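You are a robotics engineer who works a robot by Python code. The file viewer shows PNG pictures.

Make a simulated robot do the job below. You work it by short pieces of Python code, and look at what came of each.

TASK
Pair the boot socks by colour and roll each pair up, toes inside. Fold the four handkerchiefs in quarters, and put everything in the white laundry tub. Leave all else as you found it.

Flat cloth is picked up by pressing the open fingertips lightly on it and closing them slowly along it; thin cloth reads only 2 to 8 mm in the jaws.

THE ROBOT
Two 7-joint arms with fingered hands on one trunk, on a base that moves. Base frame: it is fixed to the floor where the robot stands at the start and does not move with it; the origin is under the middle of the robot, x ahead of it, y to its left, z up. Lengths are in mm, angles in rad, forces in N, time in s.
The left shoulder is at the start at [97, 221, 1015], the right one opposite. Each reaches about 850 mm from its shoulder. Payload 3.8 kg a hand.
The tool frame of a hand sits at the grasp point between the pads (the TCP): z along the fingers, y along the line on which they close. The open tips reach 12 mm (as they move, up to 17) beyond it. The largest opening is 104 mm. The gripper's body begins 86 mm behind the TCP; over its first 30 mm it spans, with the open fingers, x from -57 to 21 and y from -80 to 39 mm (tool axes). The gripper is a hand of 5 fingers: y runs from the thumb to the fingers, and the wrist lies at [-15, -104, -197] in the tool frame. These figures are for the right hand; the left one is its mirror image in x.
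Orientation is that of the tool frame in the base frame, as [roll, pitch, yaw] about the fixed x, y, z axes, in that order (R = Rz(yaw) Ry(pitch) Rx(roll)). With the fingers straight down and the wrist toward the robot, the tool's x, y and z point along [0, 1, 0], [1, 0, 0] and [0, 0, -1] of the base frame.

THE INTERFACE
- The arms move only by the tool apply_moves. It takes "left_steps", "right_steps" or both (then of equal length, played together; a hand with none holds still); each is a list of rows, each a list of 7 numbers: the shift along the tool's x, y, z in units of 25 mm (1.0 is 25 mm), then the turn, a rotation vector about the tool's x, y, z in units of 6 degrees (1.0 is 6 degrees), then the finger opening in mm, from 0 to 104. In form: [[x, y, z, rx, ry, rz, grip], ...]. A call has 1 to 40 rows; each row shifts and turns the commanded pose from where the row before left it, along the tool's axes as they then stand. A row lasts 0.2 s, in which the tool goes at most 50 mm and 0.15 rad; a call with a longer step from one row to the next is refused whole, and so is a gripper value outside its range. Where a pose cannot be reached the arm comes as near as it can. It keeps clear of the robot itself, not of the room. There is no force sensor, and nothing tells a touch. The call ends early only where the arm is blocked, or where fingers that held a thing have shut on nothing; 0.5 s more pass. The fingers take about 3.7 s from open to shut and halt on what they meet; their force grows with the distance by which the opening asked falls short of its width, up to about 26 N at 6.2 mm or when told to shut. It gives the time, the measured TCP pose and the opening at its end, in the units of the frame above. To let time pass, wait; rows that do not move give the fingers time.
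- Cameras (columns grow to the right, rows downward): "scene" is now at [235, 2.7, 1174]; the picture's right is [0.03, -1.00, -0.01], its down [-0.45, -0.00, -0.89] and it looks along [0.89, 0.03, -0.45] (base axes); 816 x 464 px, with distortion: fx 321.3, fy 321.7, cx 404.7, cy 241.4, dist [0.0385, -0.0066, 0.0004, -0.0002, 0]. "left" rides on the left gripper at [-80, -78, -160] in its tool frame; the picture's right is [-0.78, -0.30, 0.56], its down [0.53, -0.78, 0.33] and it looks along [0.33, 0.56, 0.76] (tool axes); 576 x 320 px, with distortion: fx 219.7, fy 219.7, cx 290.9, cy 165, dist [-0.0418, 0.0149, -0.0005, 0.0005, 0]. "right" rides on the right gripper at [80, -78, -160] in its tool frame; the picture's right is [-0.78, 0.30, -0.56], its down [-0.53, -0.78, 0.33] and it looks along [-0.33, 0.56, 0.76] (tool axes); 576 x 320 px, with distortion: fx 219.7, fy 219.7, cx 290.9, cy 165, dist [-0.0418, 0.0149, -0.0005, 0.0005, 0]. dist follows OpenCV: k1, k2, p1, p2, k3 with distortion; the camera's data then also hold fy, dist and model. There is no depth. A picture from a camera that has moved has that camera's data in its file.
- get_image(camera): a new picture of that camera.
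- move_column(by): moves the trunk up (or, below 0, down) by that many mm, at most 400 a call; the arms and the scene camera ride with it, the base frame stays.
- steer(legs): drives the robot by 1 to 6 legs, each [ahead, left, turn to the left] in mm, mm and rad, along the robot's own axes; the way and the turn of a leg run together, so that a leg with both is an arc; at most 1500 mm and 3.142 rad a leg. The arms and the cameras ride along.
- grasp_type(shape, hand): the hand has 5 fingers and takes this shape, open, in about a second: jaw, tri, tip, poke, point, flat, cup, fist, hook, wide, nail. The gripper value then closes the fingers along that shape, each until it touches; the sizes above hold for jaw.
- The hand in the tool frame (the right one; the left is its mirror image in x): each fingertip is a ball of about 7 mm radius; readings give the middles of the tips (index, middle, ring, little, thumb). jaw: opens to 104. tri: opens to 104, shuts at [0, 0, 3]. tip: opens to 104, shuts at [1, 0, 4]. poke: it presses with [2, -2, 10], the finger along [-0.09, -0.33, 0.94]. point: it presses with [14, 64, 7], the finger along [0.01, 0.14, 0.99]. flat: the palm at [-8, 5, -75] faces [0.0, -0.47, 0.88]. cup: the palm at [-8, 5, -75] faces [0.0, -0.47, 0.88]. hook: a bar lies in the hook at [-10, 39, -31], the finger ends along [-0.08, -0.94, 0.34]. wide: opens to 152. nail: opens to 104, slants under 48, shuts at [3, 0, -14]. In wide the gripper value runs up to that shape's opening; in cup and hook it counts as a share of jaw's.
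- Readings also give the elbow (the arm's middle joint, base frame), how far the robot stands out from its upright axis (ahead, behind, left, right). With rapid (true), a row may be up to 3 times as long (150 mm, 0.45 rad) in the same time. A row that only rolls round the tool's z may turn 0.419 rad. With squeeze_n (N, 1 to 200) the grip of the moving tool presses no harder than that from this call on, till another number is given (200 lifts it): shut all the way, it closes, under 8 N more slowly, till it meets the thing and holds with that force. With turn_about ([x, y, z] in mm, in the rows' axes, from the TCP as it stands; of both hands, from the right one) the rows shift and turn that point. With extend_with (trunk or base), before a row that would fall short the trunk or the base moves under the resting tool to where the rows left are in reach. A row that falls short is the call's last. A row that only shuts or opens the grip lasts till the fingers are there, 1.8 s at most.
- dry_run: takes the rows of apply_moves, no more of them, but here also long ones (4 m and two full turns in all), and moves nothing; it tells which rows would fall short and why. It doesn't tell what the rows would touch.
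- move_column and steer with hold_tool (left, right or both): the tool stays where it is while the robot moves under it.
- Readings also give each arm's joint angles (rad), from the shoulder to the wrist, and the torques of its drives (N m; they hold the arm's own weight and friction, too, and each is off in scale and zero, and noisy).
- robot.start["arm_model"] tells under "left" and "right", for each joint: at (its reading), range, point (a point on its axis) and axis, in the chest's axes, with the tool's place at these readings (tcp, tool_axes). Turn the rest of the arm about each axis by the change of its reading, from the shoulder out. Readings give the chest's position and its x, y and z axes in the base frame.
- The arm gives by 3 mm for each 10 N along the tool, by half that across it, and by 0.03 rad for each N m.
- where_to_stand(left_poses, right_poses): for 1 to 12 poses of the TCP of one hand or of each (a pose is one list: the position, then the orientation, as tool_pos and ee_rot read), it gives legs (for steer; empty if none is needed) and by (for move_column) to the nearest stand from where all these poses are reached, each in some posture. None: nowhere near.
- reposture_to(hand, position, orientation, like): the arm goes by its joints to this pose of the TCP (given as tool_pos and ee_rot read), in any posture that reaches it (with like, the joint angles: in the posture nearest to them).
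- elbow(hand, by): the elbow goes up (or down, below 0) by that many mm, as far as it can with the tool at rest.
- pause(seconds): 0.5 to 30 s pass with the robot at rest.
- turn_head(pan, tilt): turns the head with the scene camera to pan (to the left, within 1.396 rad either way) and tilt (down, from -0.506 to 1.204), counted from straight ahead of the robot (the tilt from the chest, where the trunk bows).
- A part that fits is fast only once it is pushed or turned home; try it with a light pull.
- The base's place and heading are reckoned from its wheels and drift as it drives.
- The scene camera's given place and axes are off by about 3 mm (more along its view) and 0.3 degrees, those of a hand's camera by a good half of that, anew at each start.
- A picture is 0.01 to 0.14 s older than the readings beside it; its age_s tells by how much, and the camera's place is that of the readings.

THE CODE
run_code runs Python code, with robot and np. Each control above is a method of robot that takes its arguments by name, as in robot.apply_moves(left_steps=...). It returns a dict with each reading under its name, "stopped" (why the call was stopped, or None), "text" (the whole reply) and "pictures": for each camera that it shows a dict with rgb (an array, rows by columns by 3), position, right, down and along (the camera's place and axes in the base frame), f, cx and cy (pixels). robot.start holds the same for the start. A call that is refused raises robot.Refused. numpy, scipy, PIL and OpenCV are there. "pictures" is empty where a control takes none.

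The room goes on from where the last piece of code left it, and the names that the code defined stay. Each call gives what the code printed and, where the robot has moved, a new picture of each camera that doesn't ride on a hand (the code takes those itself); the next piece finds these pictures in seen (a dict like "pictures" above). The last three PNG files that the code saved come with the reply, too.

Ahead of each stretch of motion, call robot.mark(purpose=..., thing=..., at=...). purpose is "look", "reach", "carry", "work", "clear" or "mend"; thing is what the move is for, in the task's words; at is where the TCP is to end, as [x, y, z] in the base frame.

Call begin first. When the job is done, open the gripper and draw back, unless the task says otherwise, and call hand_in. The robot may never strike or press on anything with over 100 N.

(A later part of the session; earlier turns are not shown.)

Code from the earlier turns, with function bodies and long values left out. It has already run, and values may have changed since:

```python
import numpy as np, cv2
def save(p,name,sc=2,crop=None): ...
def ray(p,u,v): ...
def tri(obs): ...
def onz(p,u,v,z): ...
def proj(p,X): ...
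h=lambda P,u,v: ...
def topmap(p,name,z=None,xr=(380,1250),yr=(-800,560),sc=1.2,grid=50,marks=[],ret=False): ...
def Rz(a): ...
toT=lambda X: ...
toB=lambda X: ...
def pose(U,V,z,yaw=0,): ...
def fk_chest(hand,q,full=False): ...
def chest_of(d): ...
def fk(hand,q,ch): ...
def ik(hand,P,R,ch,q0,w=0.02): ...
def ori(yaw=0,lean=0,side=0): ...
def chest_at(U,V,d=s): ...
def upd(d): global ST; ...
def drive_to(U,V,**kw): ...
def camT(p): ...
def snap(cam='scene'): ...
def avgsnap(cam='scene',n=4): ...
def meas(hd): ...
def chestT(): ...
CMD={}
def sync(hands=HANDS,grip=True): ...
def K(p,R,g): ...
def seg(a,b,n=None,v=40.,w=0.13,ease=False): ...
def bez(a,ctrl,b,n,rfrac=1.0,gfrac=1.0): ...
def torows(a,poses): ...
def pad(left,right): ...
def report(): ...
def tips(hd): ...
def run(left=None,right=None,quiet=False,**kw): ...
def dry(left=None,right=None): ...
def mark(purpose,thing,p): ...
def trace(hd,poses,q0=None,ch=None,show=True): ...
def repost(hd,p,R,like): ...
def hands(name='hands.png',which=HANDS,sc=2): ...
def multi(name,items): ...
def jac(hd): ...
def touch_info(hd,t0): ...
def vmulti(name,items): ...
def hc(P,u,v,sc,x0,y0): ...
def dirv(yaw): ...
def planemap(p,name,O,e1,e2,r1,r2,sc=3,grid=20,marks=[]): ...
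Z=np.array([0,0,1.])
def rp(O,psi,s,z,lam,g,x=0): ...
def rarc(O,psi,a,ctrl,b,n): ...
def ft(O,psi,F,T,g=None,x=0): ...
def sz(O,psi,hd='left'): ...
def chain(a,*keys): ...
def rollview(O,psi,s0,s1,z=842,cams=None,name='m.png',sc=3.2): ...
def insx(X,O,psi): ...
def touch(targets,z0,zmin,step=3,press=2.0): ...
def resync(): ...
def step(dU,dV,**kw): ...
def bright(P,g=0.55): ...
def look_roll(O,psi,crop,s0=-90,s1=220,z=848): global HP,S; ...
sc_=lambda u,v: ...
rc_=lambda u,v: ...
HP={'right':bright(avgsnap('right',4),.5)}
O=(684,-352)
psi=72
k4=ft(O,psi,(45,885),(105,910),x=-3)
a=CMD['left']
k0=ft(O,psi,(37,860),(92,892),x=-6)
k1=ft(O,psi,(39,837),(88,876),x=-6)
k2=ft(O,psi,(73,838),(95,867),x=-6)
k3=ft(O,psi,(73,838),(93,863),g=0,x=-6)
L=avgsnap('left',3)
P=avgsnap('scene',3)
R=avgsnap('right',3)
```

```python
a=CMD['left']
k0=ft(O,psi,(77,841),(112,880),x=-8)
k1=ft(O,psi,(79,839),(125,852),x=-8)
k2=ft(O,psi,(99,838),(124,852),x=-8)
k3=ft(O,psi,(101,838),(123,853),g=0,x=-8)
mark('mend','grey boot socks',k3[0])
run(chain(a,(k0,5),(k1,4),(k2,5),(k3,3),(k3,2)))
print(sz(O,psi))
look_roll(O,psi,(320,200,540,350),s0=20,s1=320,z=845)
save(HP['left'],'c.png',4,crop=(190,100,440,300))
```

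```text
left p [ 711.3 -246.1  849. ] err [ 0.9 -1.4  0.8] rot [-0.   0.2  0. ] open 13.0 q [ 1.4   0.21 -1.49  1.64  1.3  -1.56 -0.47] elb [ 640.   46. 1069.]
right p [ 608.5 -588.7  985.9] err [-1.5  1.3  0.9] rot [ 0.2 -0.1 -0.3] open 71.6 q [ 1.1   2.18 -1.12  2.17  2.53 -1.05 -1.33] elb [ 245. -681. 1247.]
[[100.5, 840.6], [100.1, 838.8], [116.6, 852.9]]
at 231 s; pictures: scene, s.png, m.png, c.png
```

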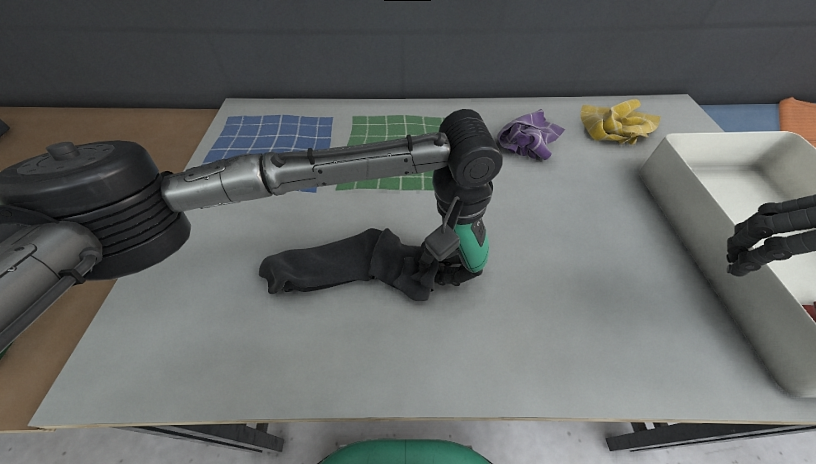

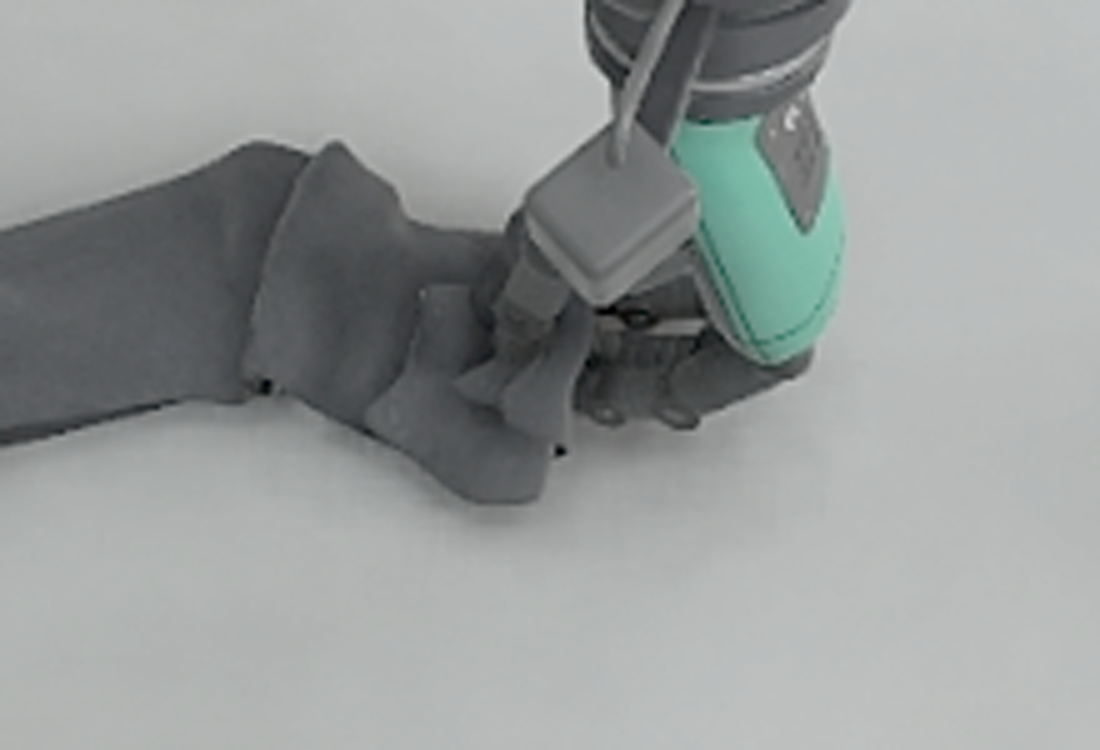

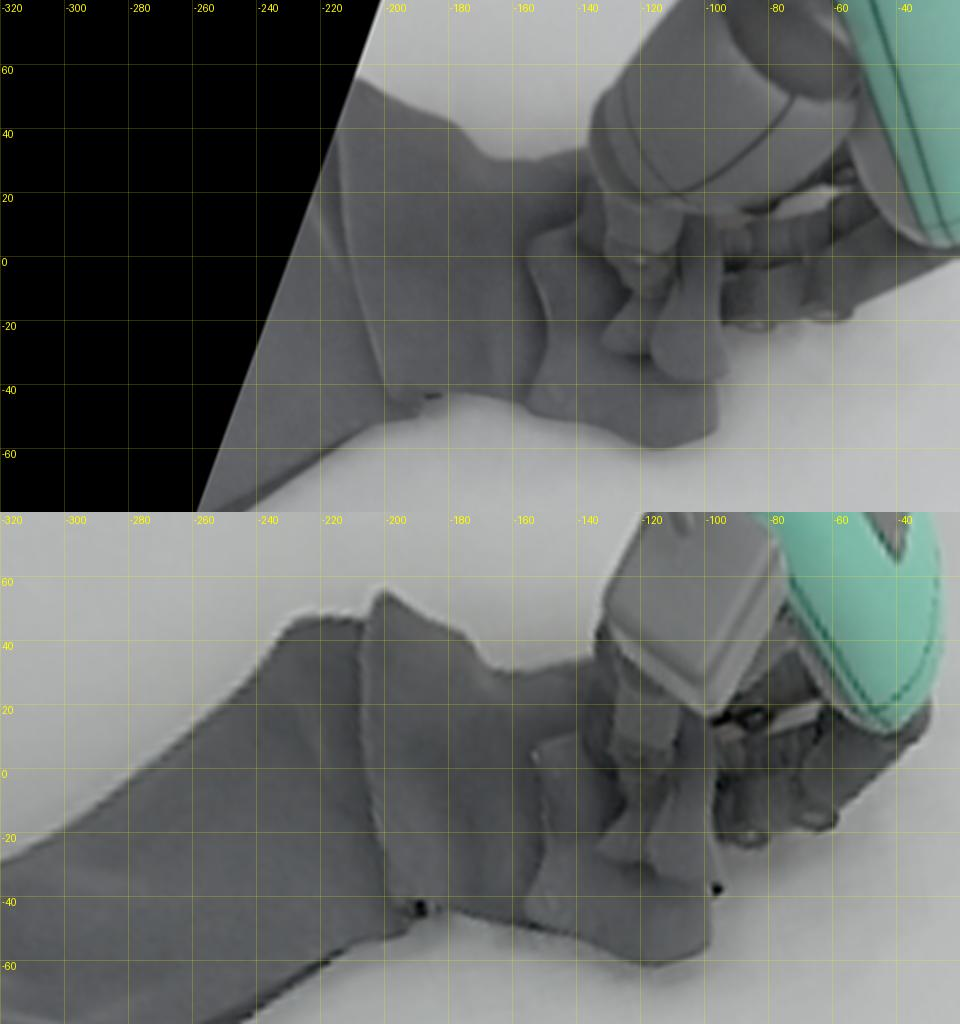

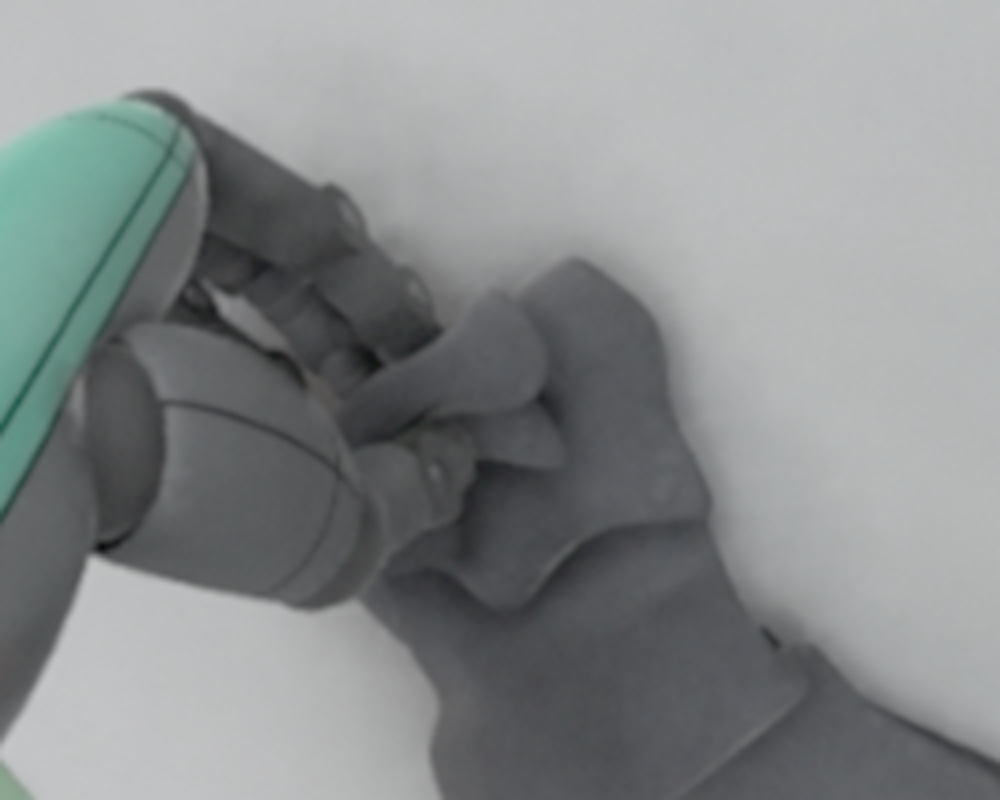

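```python
a=CMD['left']
m=rp(O,psi,76,862,-34,0,-8)
b=rp(O,psi+3,176,870,42,0,-4)
mark('work','grey boot socks',b[0])
Lf=seg(a,m,3)+rarc(O,psi,m,[(82,900),(160,915)],b,11)
run(Lf)
print(sz(O,psi))
look_roll(O,psi,(300,190,520,340),s0=20,s1=320,z=845)
save(HP['left'],'c.png',4,crop=(190,80,440,300))
R=avgsnap('right',3);save(bright(R,0.55),'a.png',6,crop=(190,0,350,130))
```

```text
left p [ 726.5 -181.9  870.1] err [ 0.8 -0.9  0.1] rot [0.  0.2 0.3] open 7.6 q [ 0.73  0.7  -0.82  1.57  2.25 -1.23 -1.5 ] elb [511. 185. 967.]
right p [ 608.6 -588.7  985.9] err [-1.4  1.3  0.9] rot [ 0.2 -0.1 -0.3] open 71.6 q [ 1.1   2.18 -1.12  2.17  2.53 -1.05 -1.33] elb [ 245. -682. 1247.]
[[162.9, 875.4], [165.5, 873.9], [178.8, 863.4]]
at 234 s; pictures: scene, m.png, c.png, a.png
```

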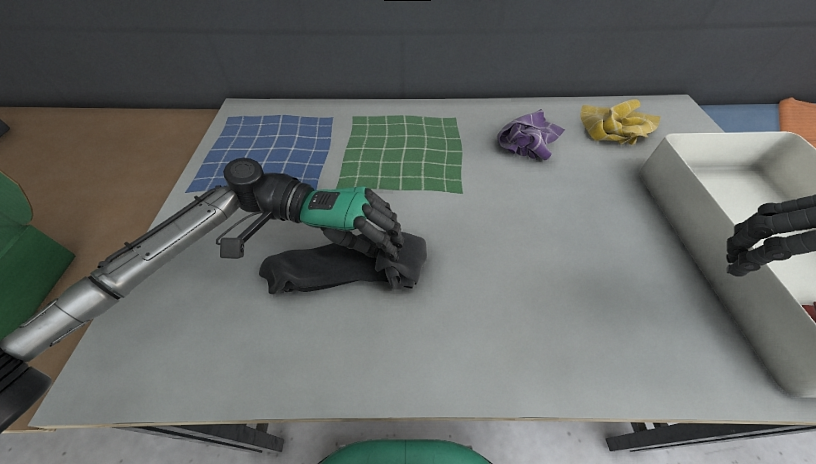

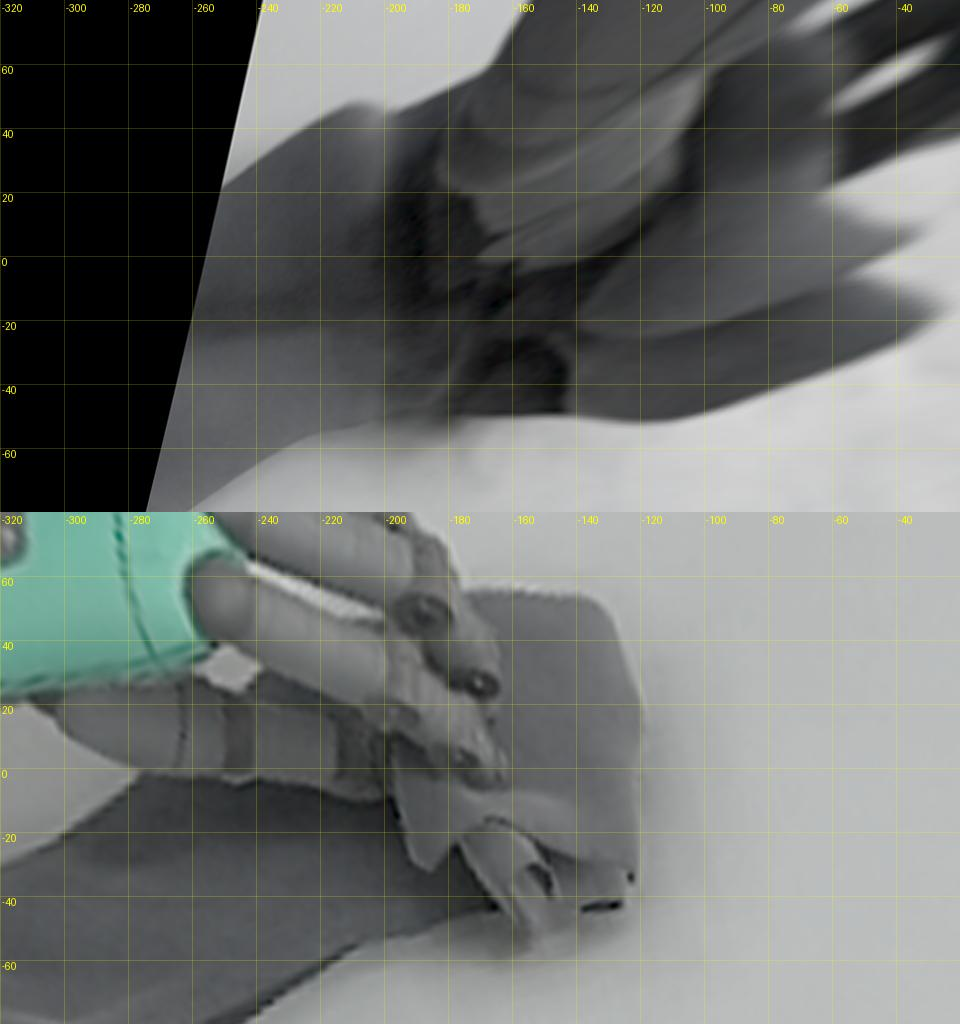

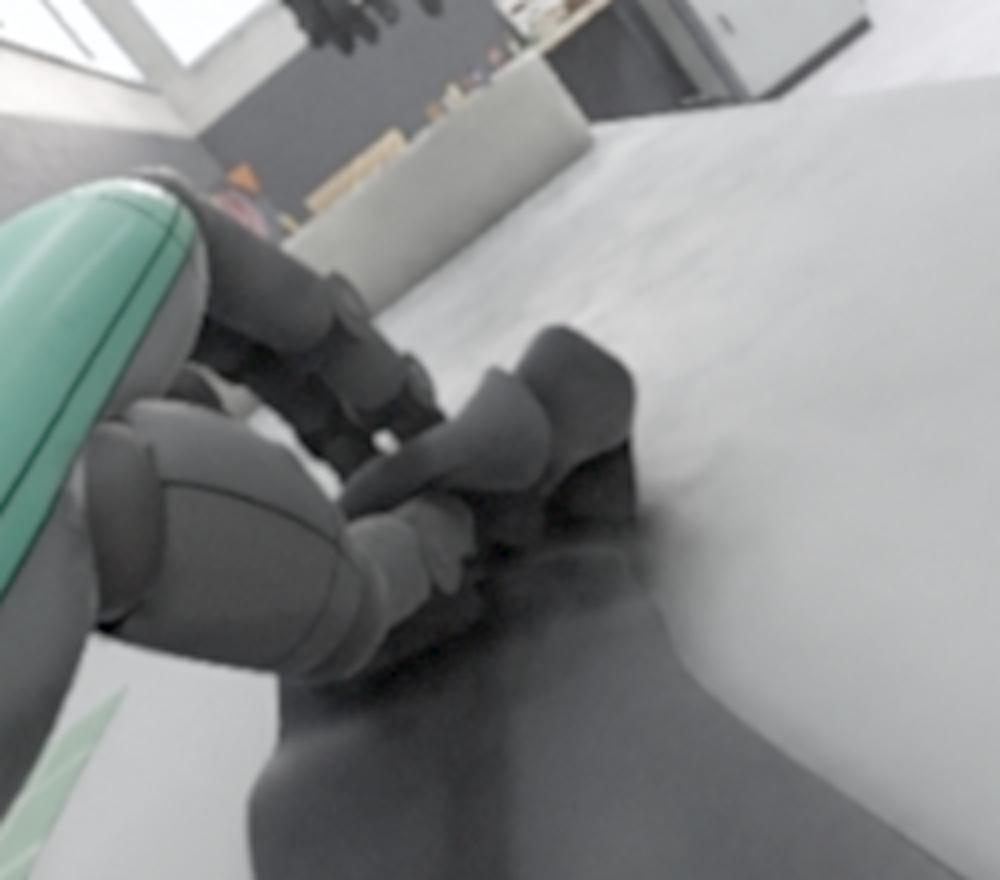

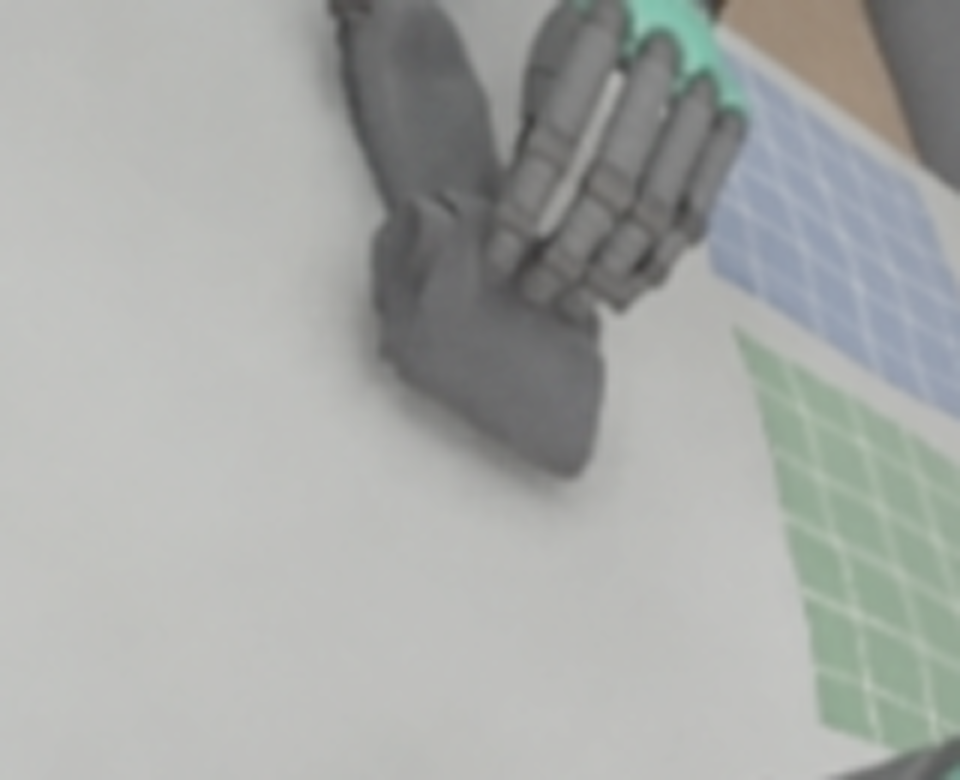

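```python
a=CMD['left']
O2=a[0][:2].copy();ps=86
k0=rp(O2,ps,20,870,42,0,0)
k1=ft(O2,ps,(17,868),(32,856),g=0)
k2=ft(O2,ps,(19,863),(65,858))
k3=ft(O2,ps,(12,895),(64,900))
k4=ft(O2,ps,(-35,895),(35,920))
mark('work','grey boot socks',k4[0])
run(chain(a,(k0,2),(k1,1),(k2,6),(k3,2),(k4,3)))
look_roll(O2,ps,(280,190,500,340),s0=-80,s1=220,z=848)
R=avgsnap('right',3);save(bright(R,0.55),'a.png',6,crop=(190,0,350,130))
```

```text
left p [ 726.4 -183.4  911.1] err [ 0.8 -1.3  0.5] rot [0.3 0.3 0.1] open 59.0 q [ 1.31  0.54 -1.2   1.86  1.41 -1.54 -0.4 ] elb [ 610.  139. 1062.]
right p [ 608.7 -588.9  985.7] err [-1.3  1.1  0.7] rot [ 0.2 -0.1 -0.3] open 71.6 q [ 1.1   2.18 -1.12  2.17  2.53 -1.04 -1.33] elb [ 245. -682. 1247.]
at 238 s; pictures: scene, s.png, m.png, a.png
```

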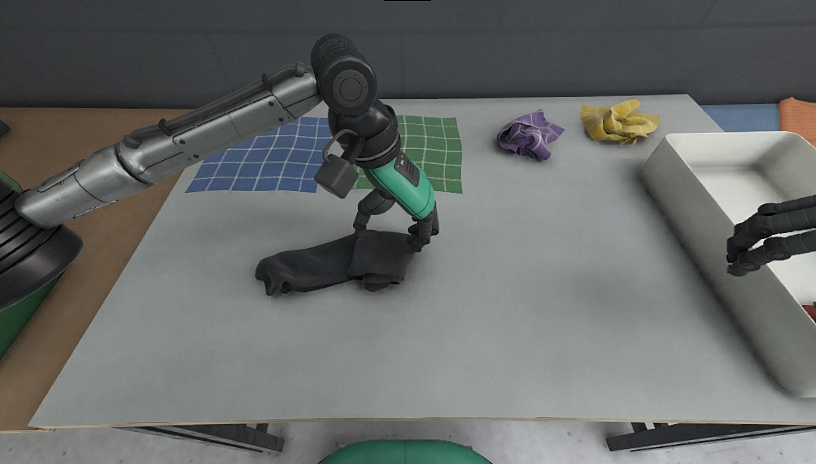

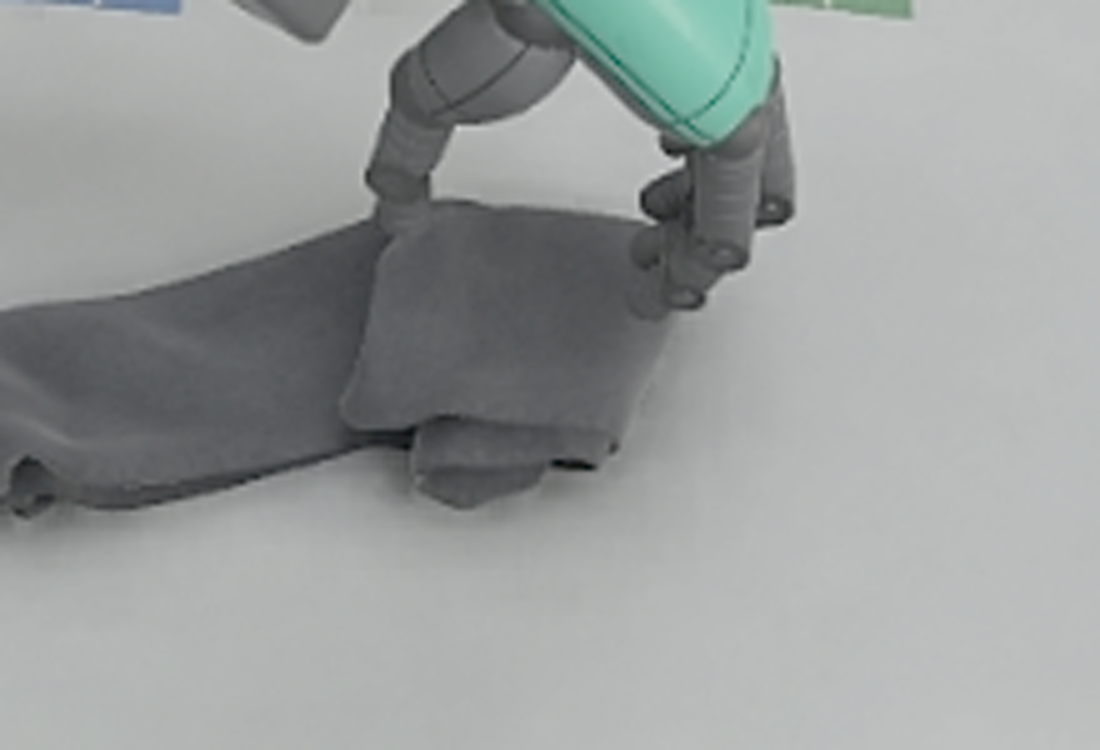

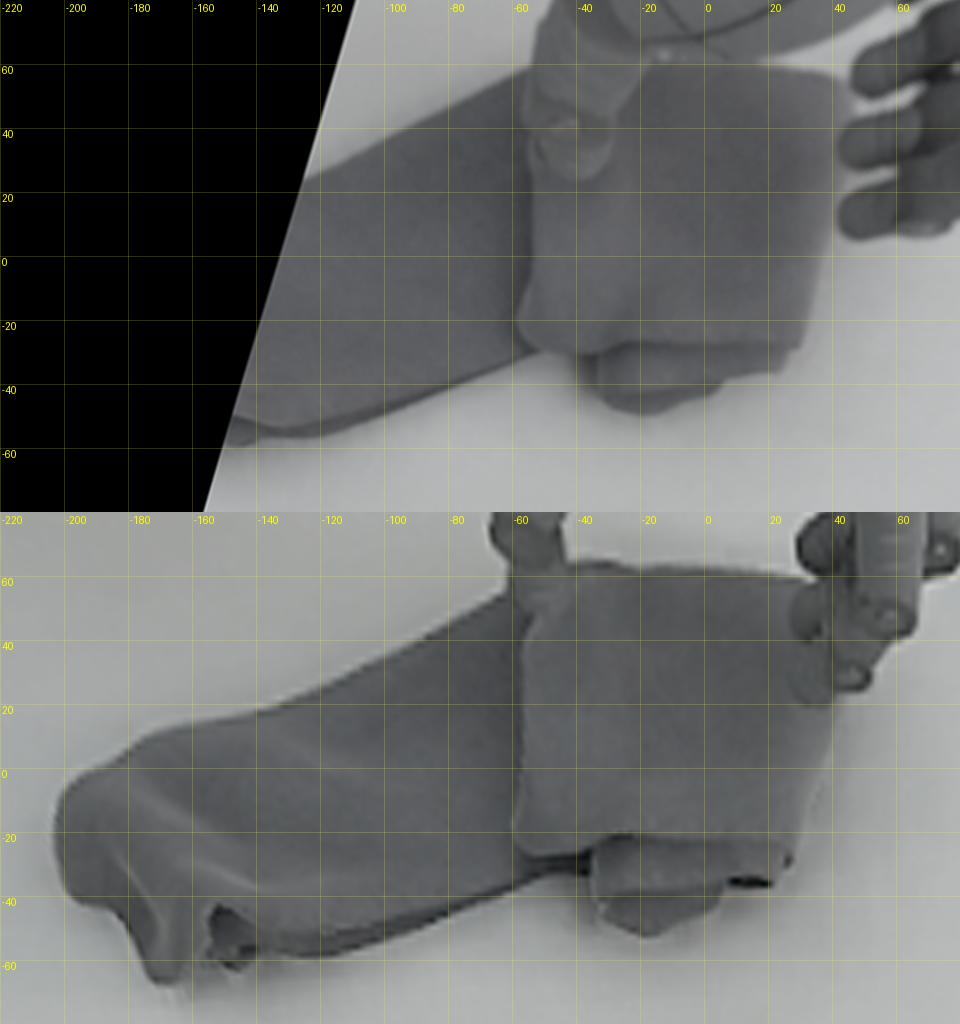

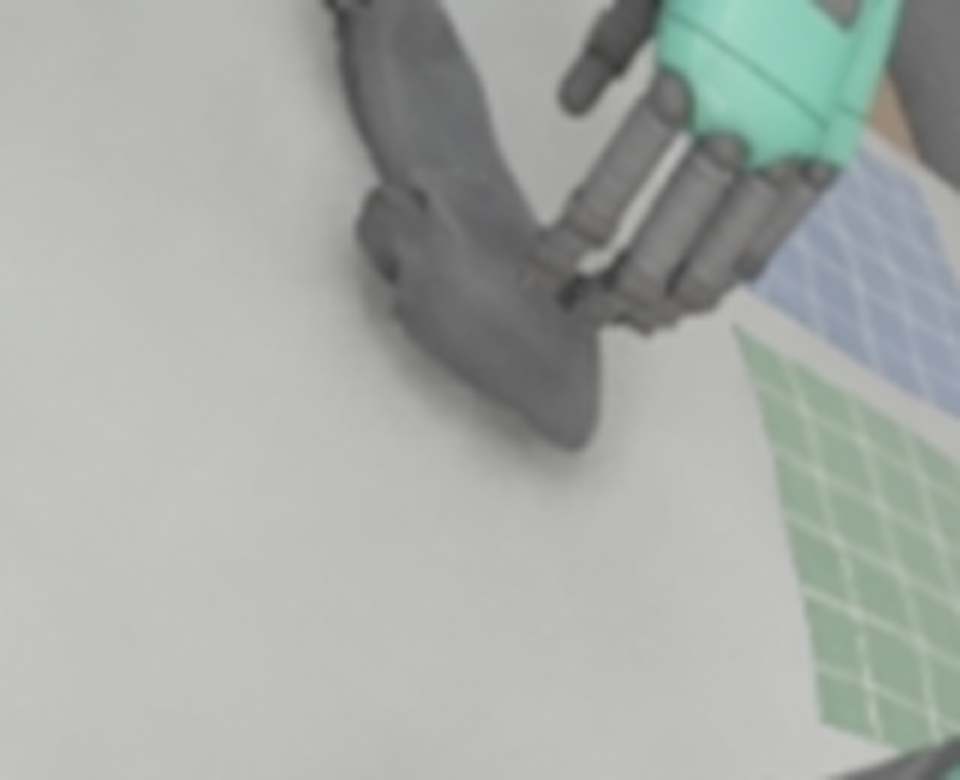

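```python
a=CMD['left']
k0=ft(O2,ps,(-54,865),(20,900),x=5)
k1=ft(O2,ps,(-53,837),(20,876),x=5)
k2=ft(O2,ps,(-36,838),(26,860),x=5)
k3=ft(O2,ps,(-2,839),(27,859),x=5)
k4=ft(O2,ps,(1,839),(26,859),g=0,x=5)
mark('work','grey boot socks',k4[0])
run(chain(a,(k0,2),(k1,2),(k2,3),(k3,7),(k4,3),(k4,2)))
print(sz(O2,ps))
look_roll(O2,ps,(280,190,500,340),s0=-80,s1=220,z=848)
save(HP['left'],'c.png',4,crop=(190,100,440,300))
```

```text
left p [ 732.2 -171.8  851.7] err [ 0.7 -1.9  0.1] rot [-0.2  0.4  0.2] open 13.0 q [ 1.35  0.38 -1.4   1.7   1.24 -1.66 -0.35] elb [ 627.   94. 1059.]
right p [ 608.5 -588.7  985.9] err [-1.5  1.3  0.9] rot [ 0.2 -0.1 -0.3] open 71.6 q [ 1.1   2.18 -1.12  2.17  2.53 -1.04 -1.33] elb [ 245. -682. 1247.]
[[2.3, 842.9], [2.6, 842.0], [18.4, 855.5]]
at 242 s; pictures: scene, s.png, m.png, c.png
```

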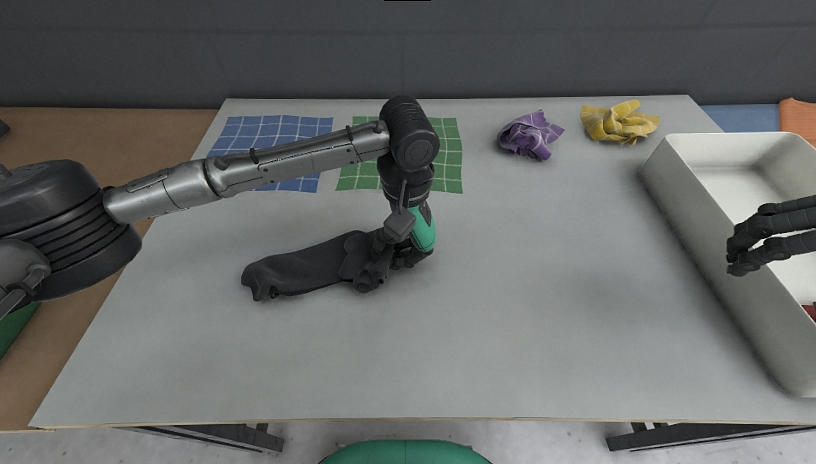

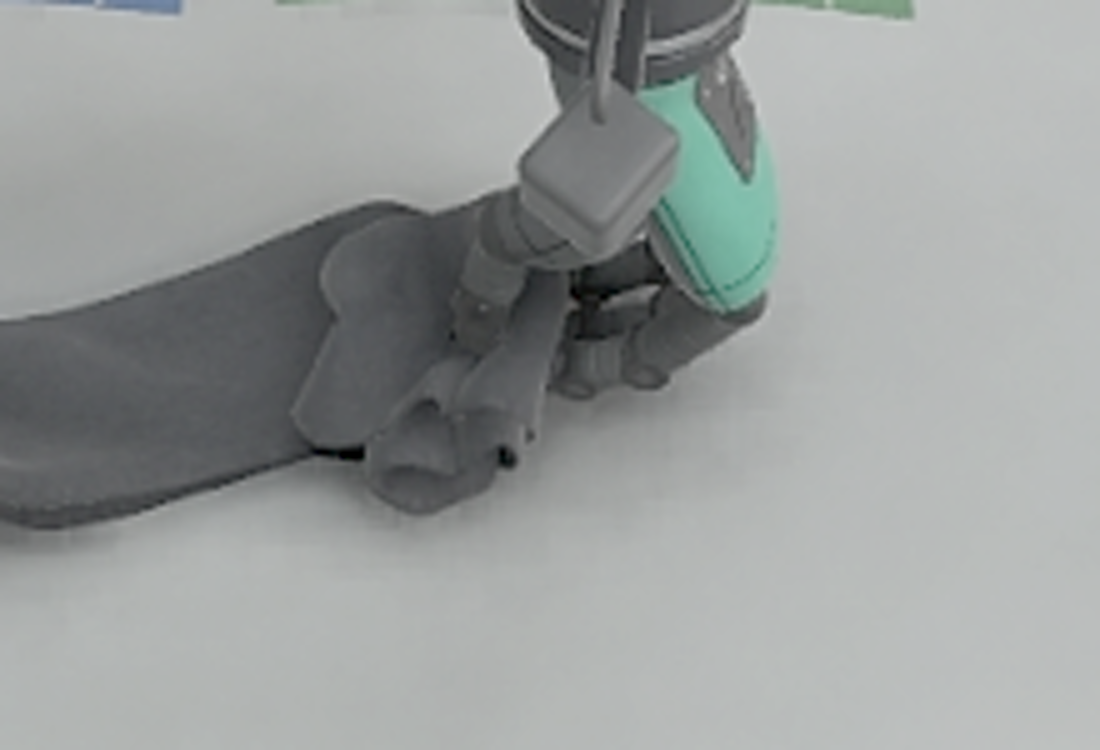

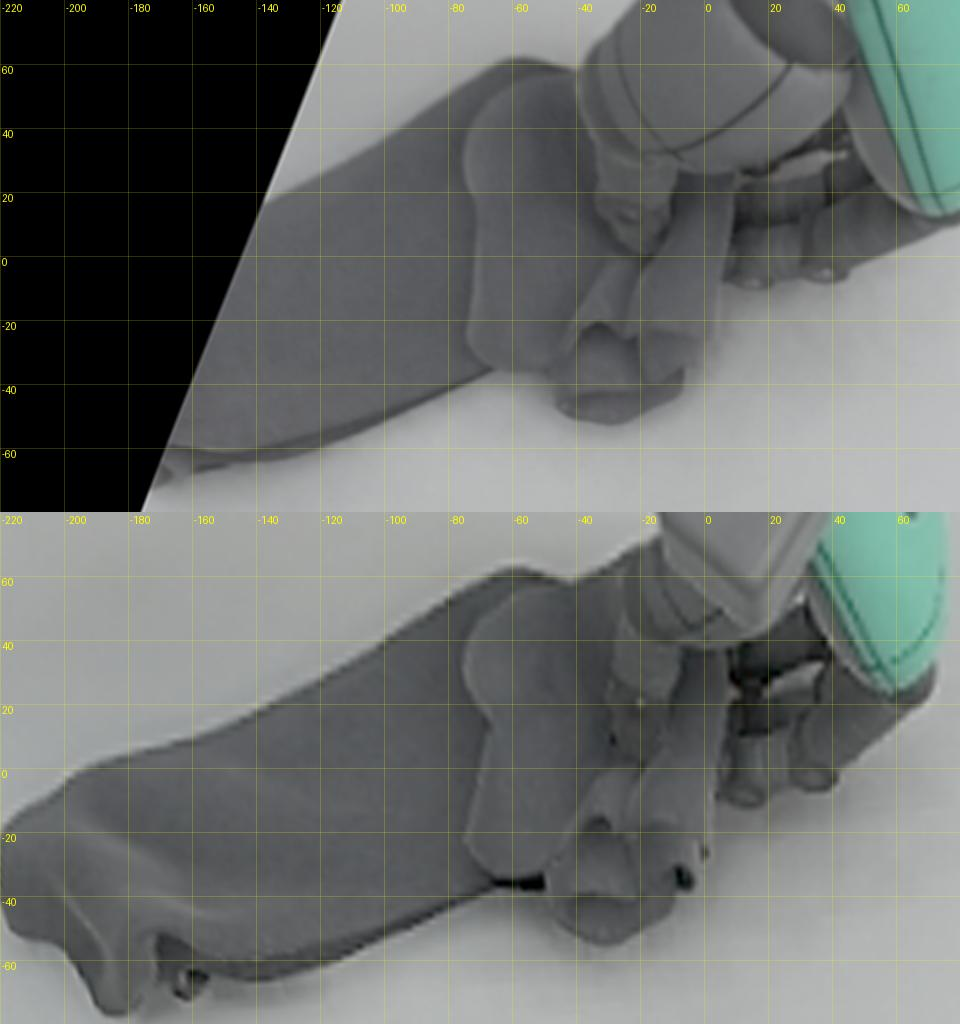

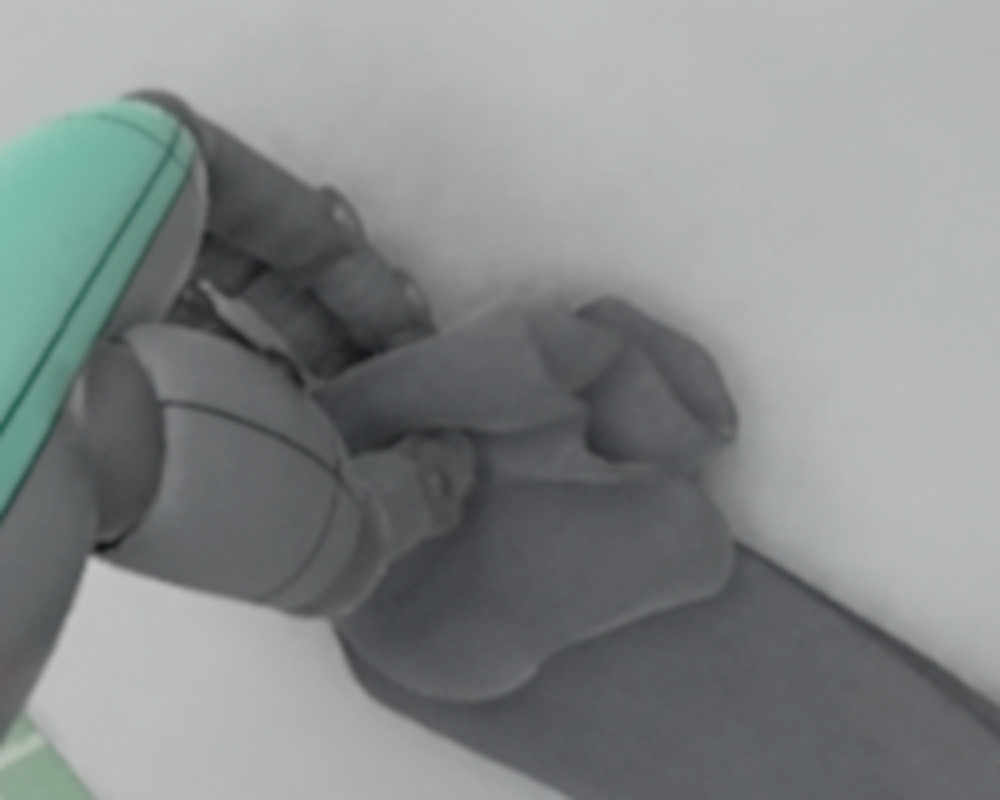

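```python
a=CMD['left']
P3=np.r_[O2,0]+118*dirv(ps)-10*dirv(ps-90)
O3=P3[:2];p3=102
b=rp(O3,p3,0,876,42,0,0)
Pp=lambda s,z,x: np.r_[O2,0]+s*dirv(ps)+x*dirv(ps-90)+z*Z
Lf=bez(a,[Pp(12,922,5),Pp(98,934,-6)],b,14,rfrac=0.85)
t=trace('left',Lf[1::3])
mark('work','grey boot socks',b[0])
run(Lf)
look_roll(O3,p3,(230,190,450,340),s0=-120,s1=180,z=850)
save(HP['left'],'c.png',4,crop=(190,80,440,300))
```

```text
[ 731. -166.  874.] e 0 0 q [ 1.29  0.55 -1.28  1.85  1.3  -1.52 -0.37] margin 0.49 elbow [ 606.  142. 1056.]
[ 730. -147.  902.] e 0 0 q [ 1.15  0.83 -1.09  2.02  1.47 -1.24 -0.48] margin 0.49 elbow [ 552.  212. 1052.]
[ 728. -115.  913.] e 0 0 q [ 0.89  1.11 -0.9   2.08  1.82 -0.91 -0.81] margin 0.43 elbow [ 479.  265. 1057.]
[726. -83. 903.] e 0 0 q [ 0.38  1.18 -0.53  2.    2.34 -0.79 -1.39] margin 0.52 elbow [ 417.  279. 1039.]
[724. -63. 876.] e 0 0 q [ 0.21  1.12 -0.43  1.89  2.49 -0.86 -1.61] margin 0.38 elbow [ 399.  273. 1019.]
left p [724.7 -63.3 875.8] err [ 0.8 -0.7 -0.2] rot [-0.2  0.4  0.2] open 9.0 q [ 0.27  1.17 -0.52  1.89  2.56 -0.83 -1.66] elb [ 404.  278. 1031.]
right p [ 608.6 -588.4  986. ] err [-1.4  1.6  1. ] rot [ 0.2 -0.1 -0.3] open 71.6 q [ 1.1   2.18 -1.12  2.17  2.53 -1.04 -1.33] elb [ 245. -682. 1247.]
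at 245 s; pictures: scene, s.png, m.png, c.png
```

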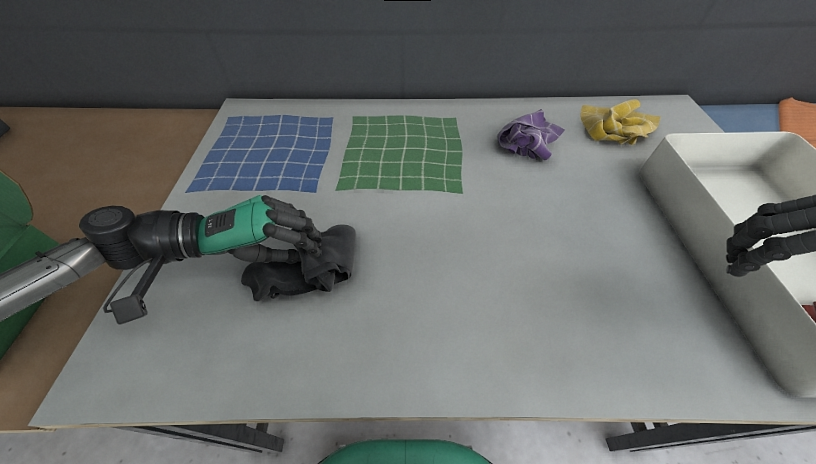

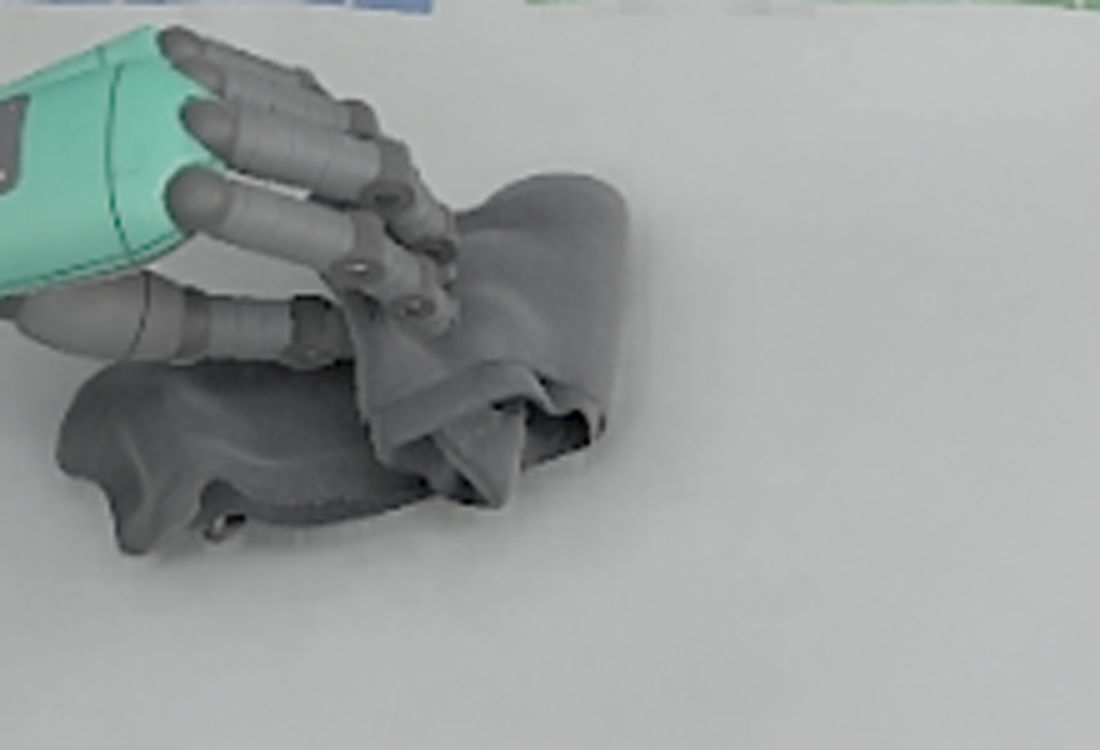

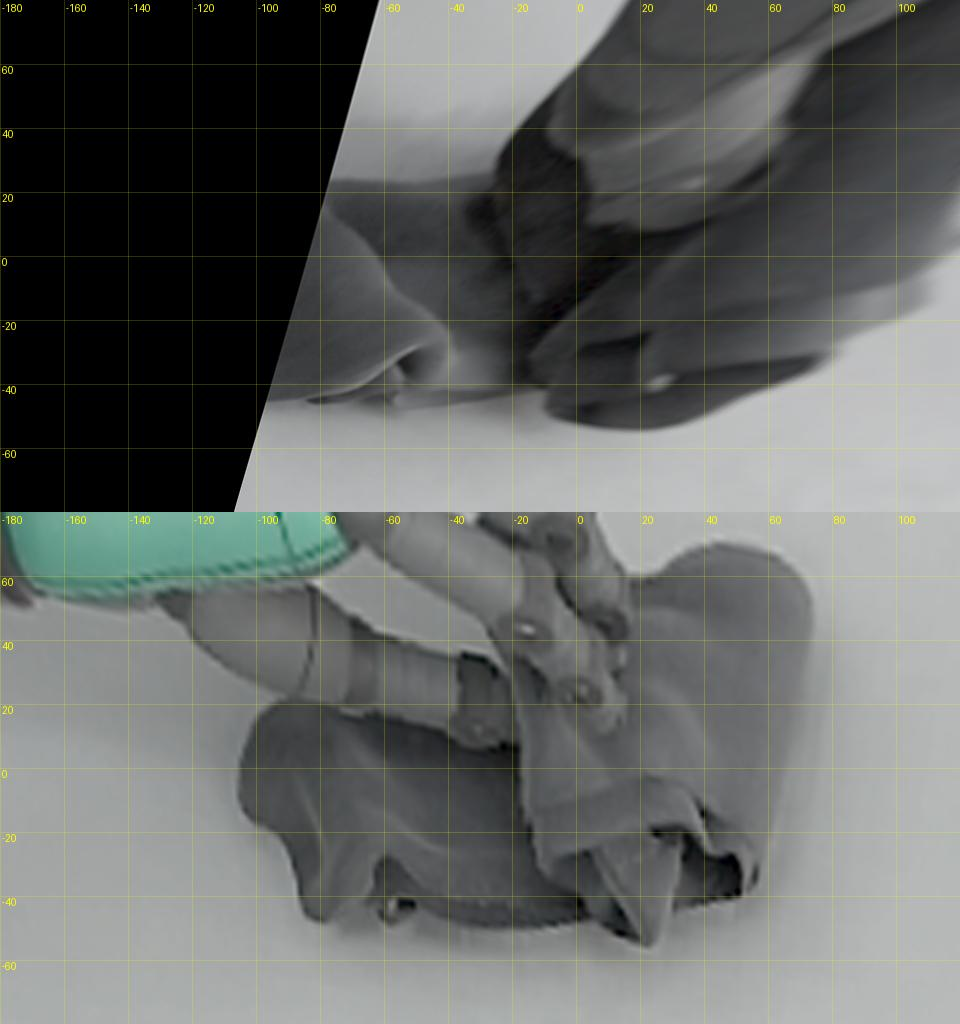

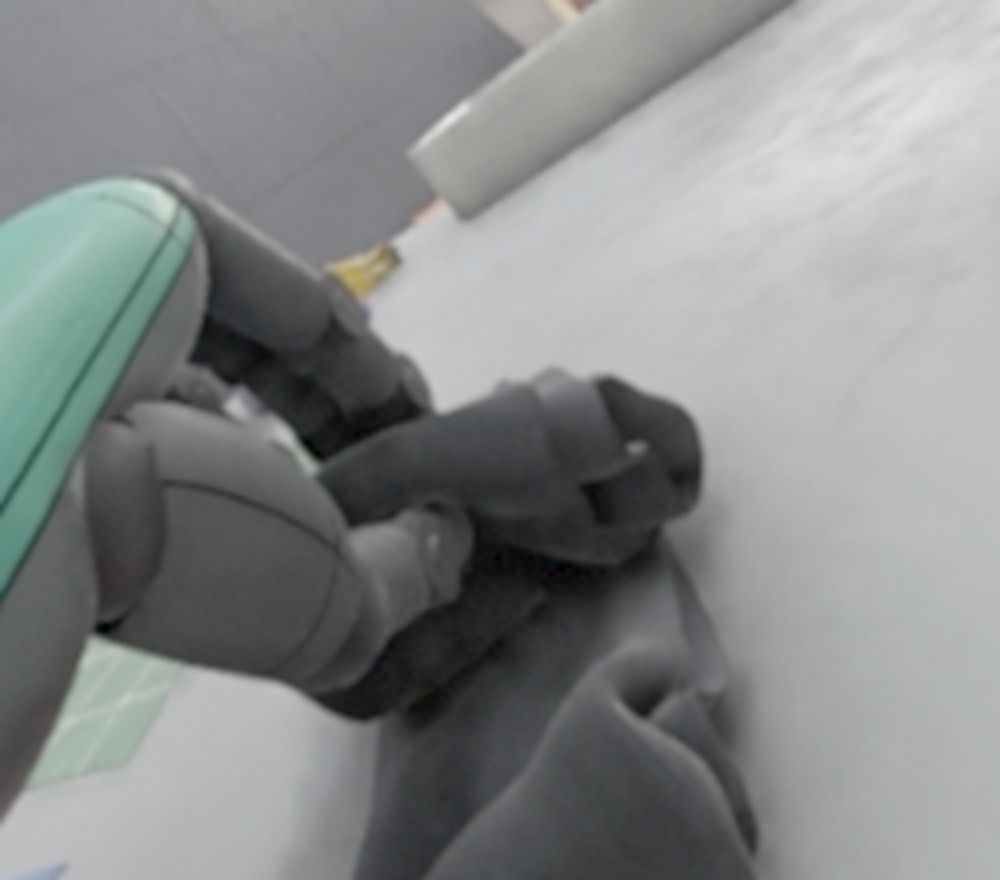

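```python
a=CMD['left']
k0=rp(O3,p3,8,877,42,0,0)
k2=ft(O3,p3,(3,873),(46,870))
k3=ft(O3,p3,(-5,905),(48,912))
k4=ft(O3,p3,(-62,900),(15,925))
mark('work','grey boot socks',k4[0])
run(chain(a,(k0,1),(k2,6),(k3,2),(k4,3)))
look_roll(O3,p3,(220,190,440,340),s0=-120,s1=180,z=850)
save(HP['left'],'c.png',3,crop=(170,80,500,320))
```

```text
left p [729.8 -87.1 915.9] err [ 0.8 -0.6  0.3] rot [0.1 0.5 0.2] open 64.4 q [ 1.12  0.82 -0.96  2.01  1.38 -1.56 -0.31] elb [ 552.  209. 1047.]
right p [ 608.7 -588.8  985.8] err [-1.3  1.2  0.8] rot [ 0.2 -0.1 -0.3] open 71.6 q [ 1.1   2.18 -1.12  2.17  2.53 -1.04 -1.33] elb [ 245. -682. 1247.]
at 248 s; pictures: scene, s.png, m.png, c.png
```

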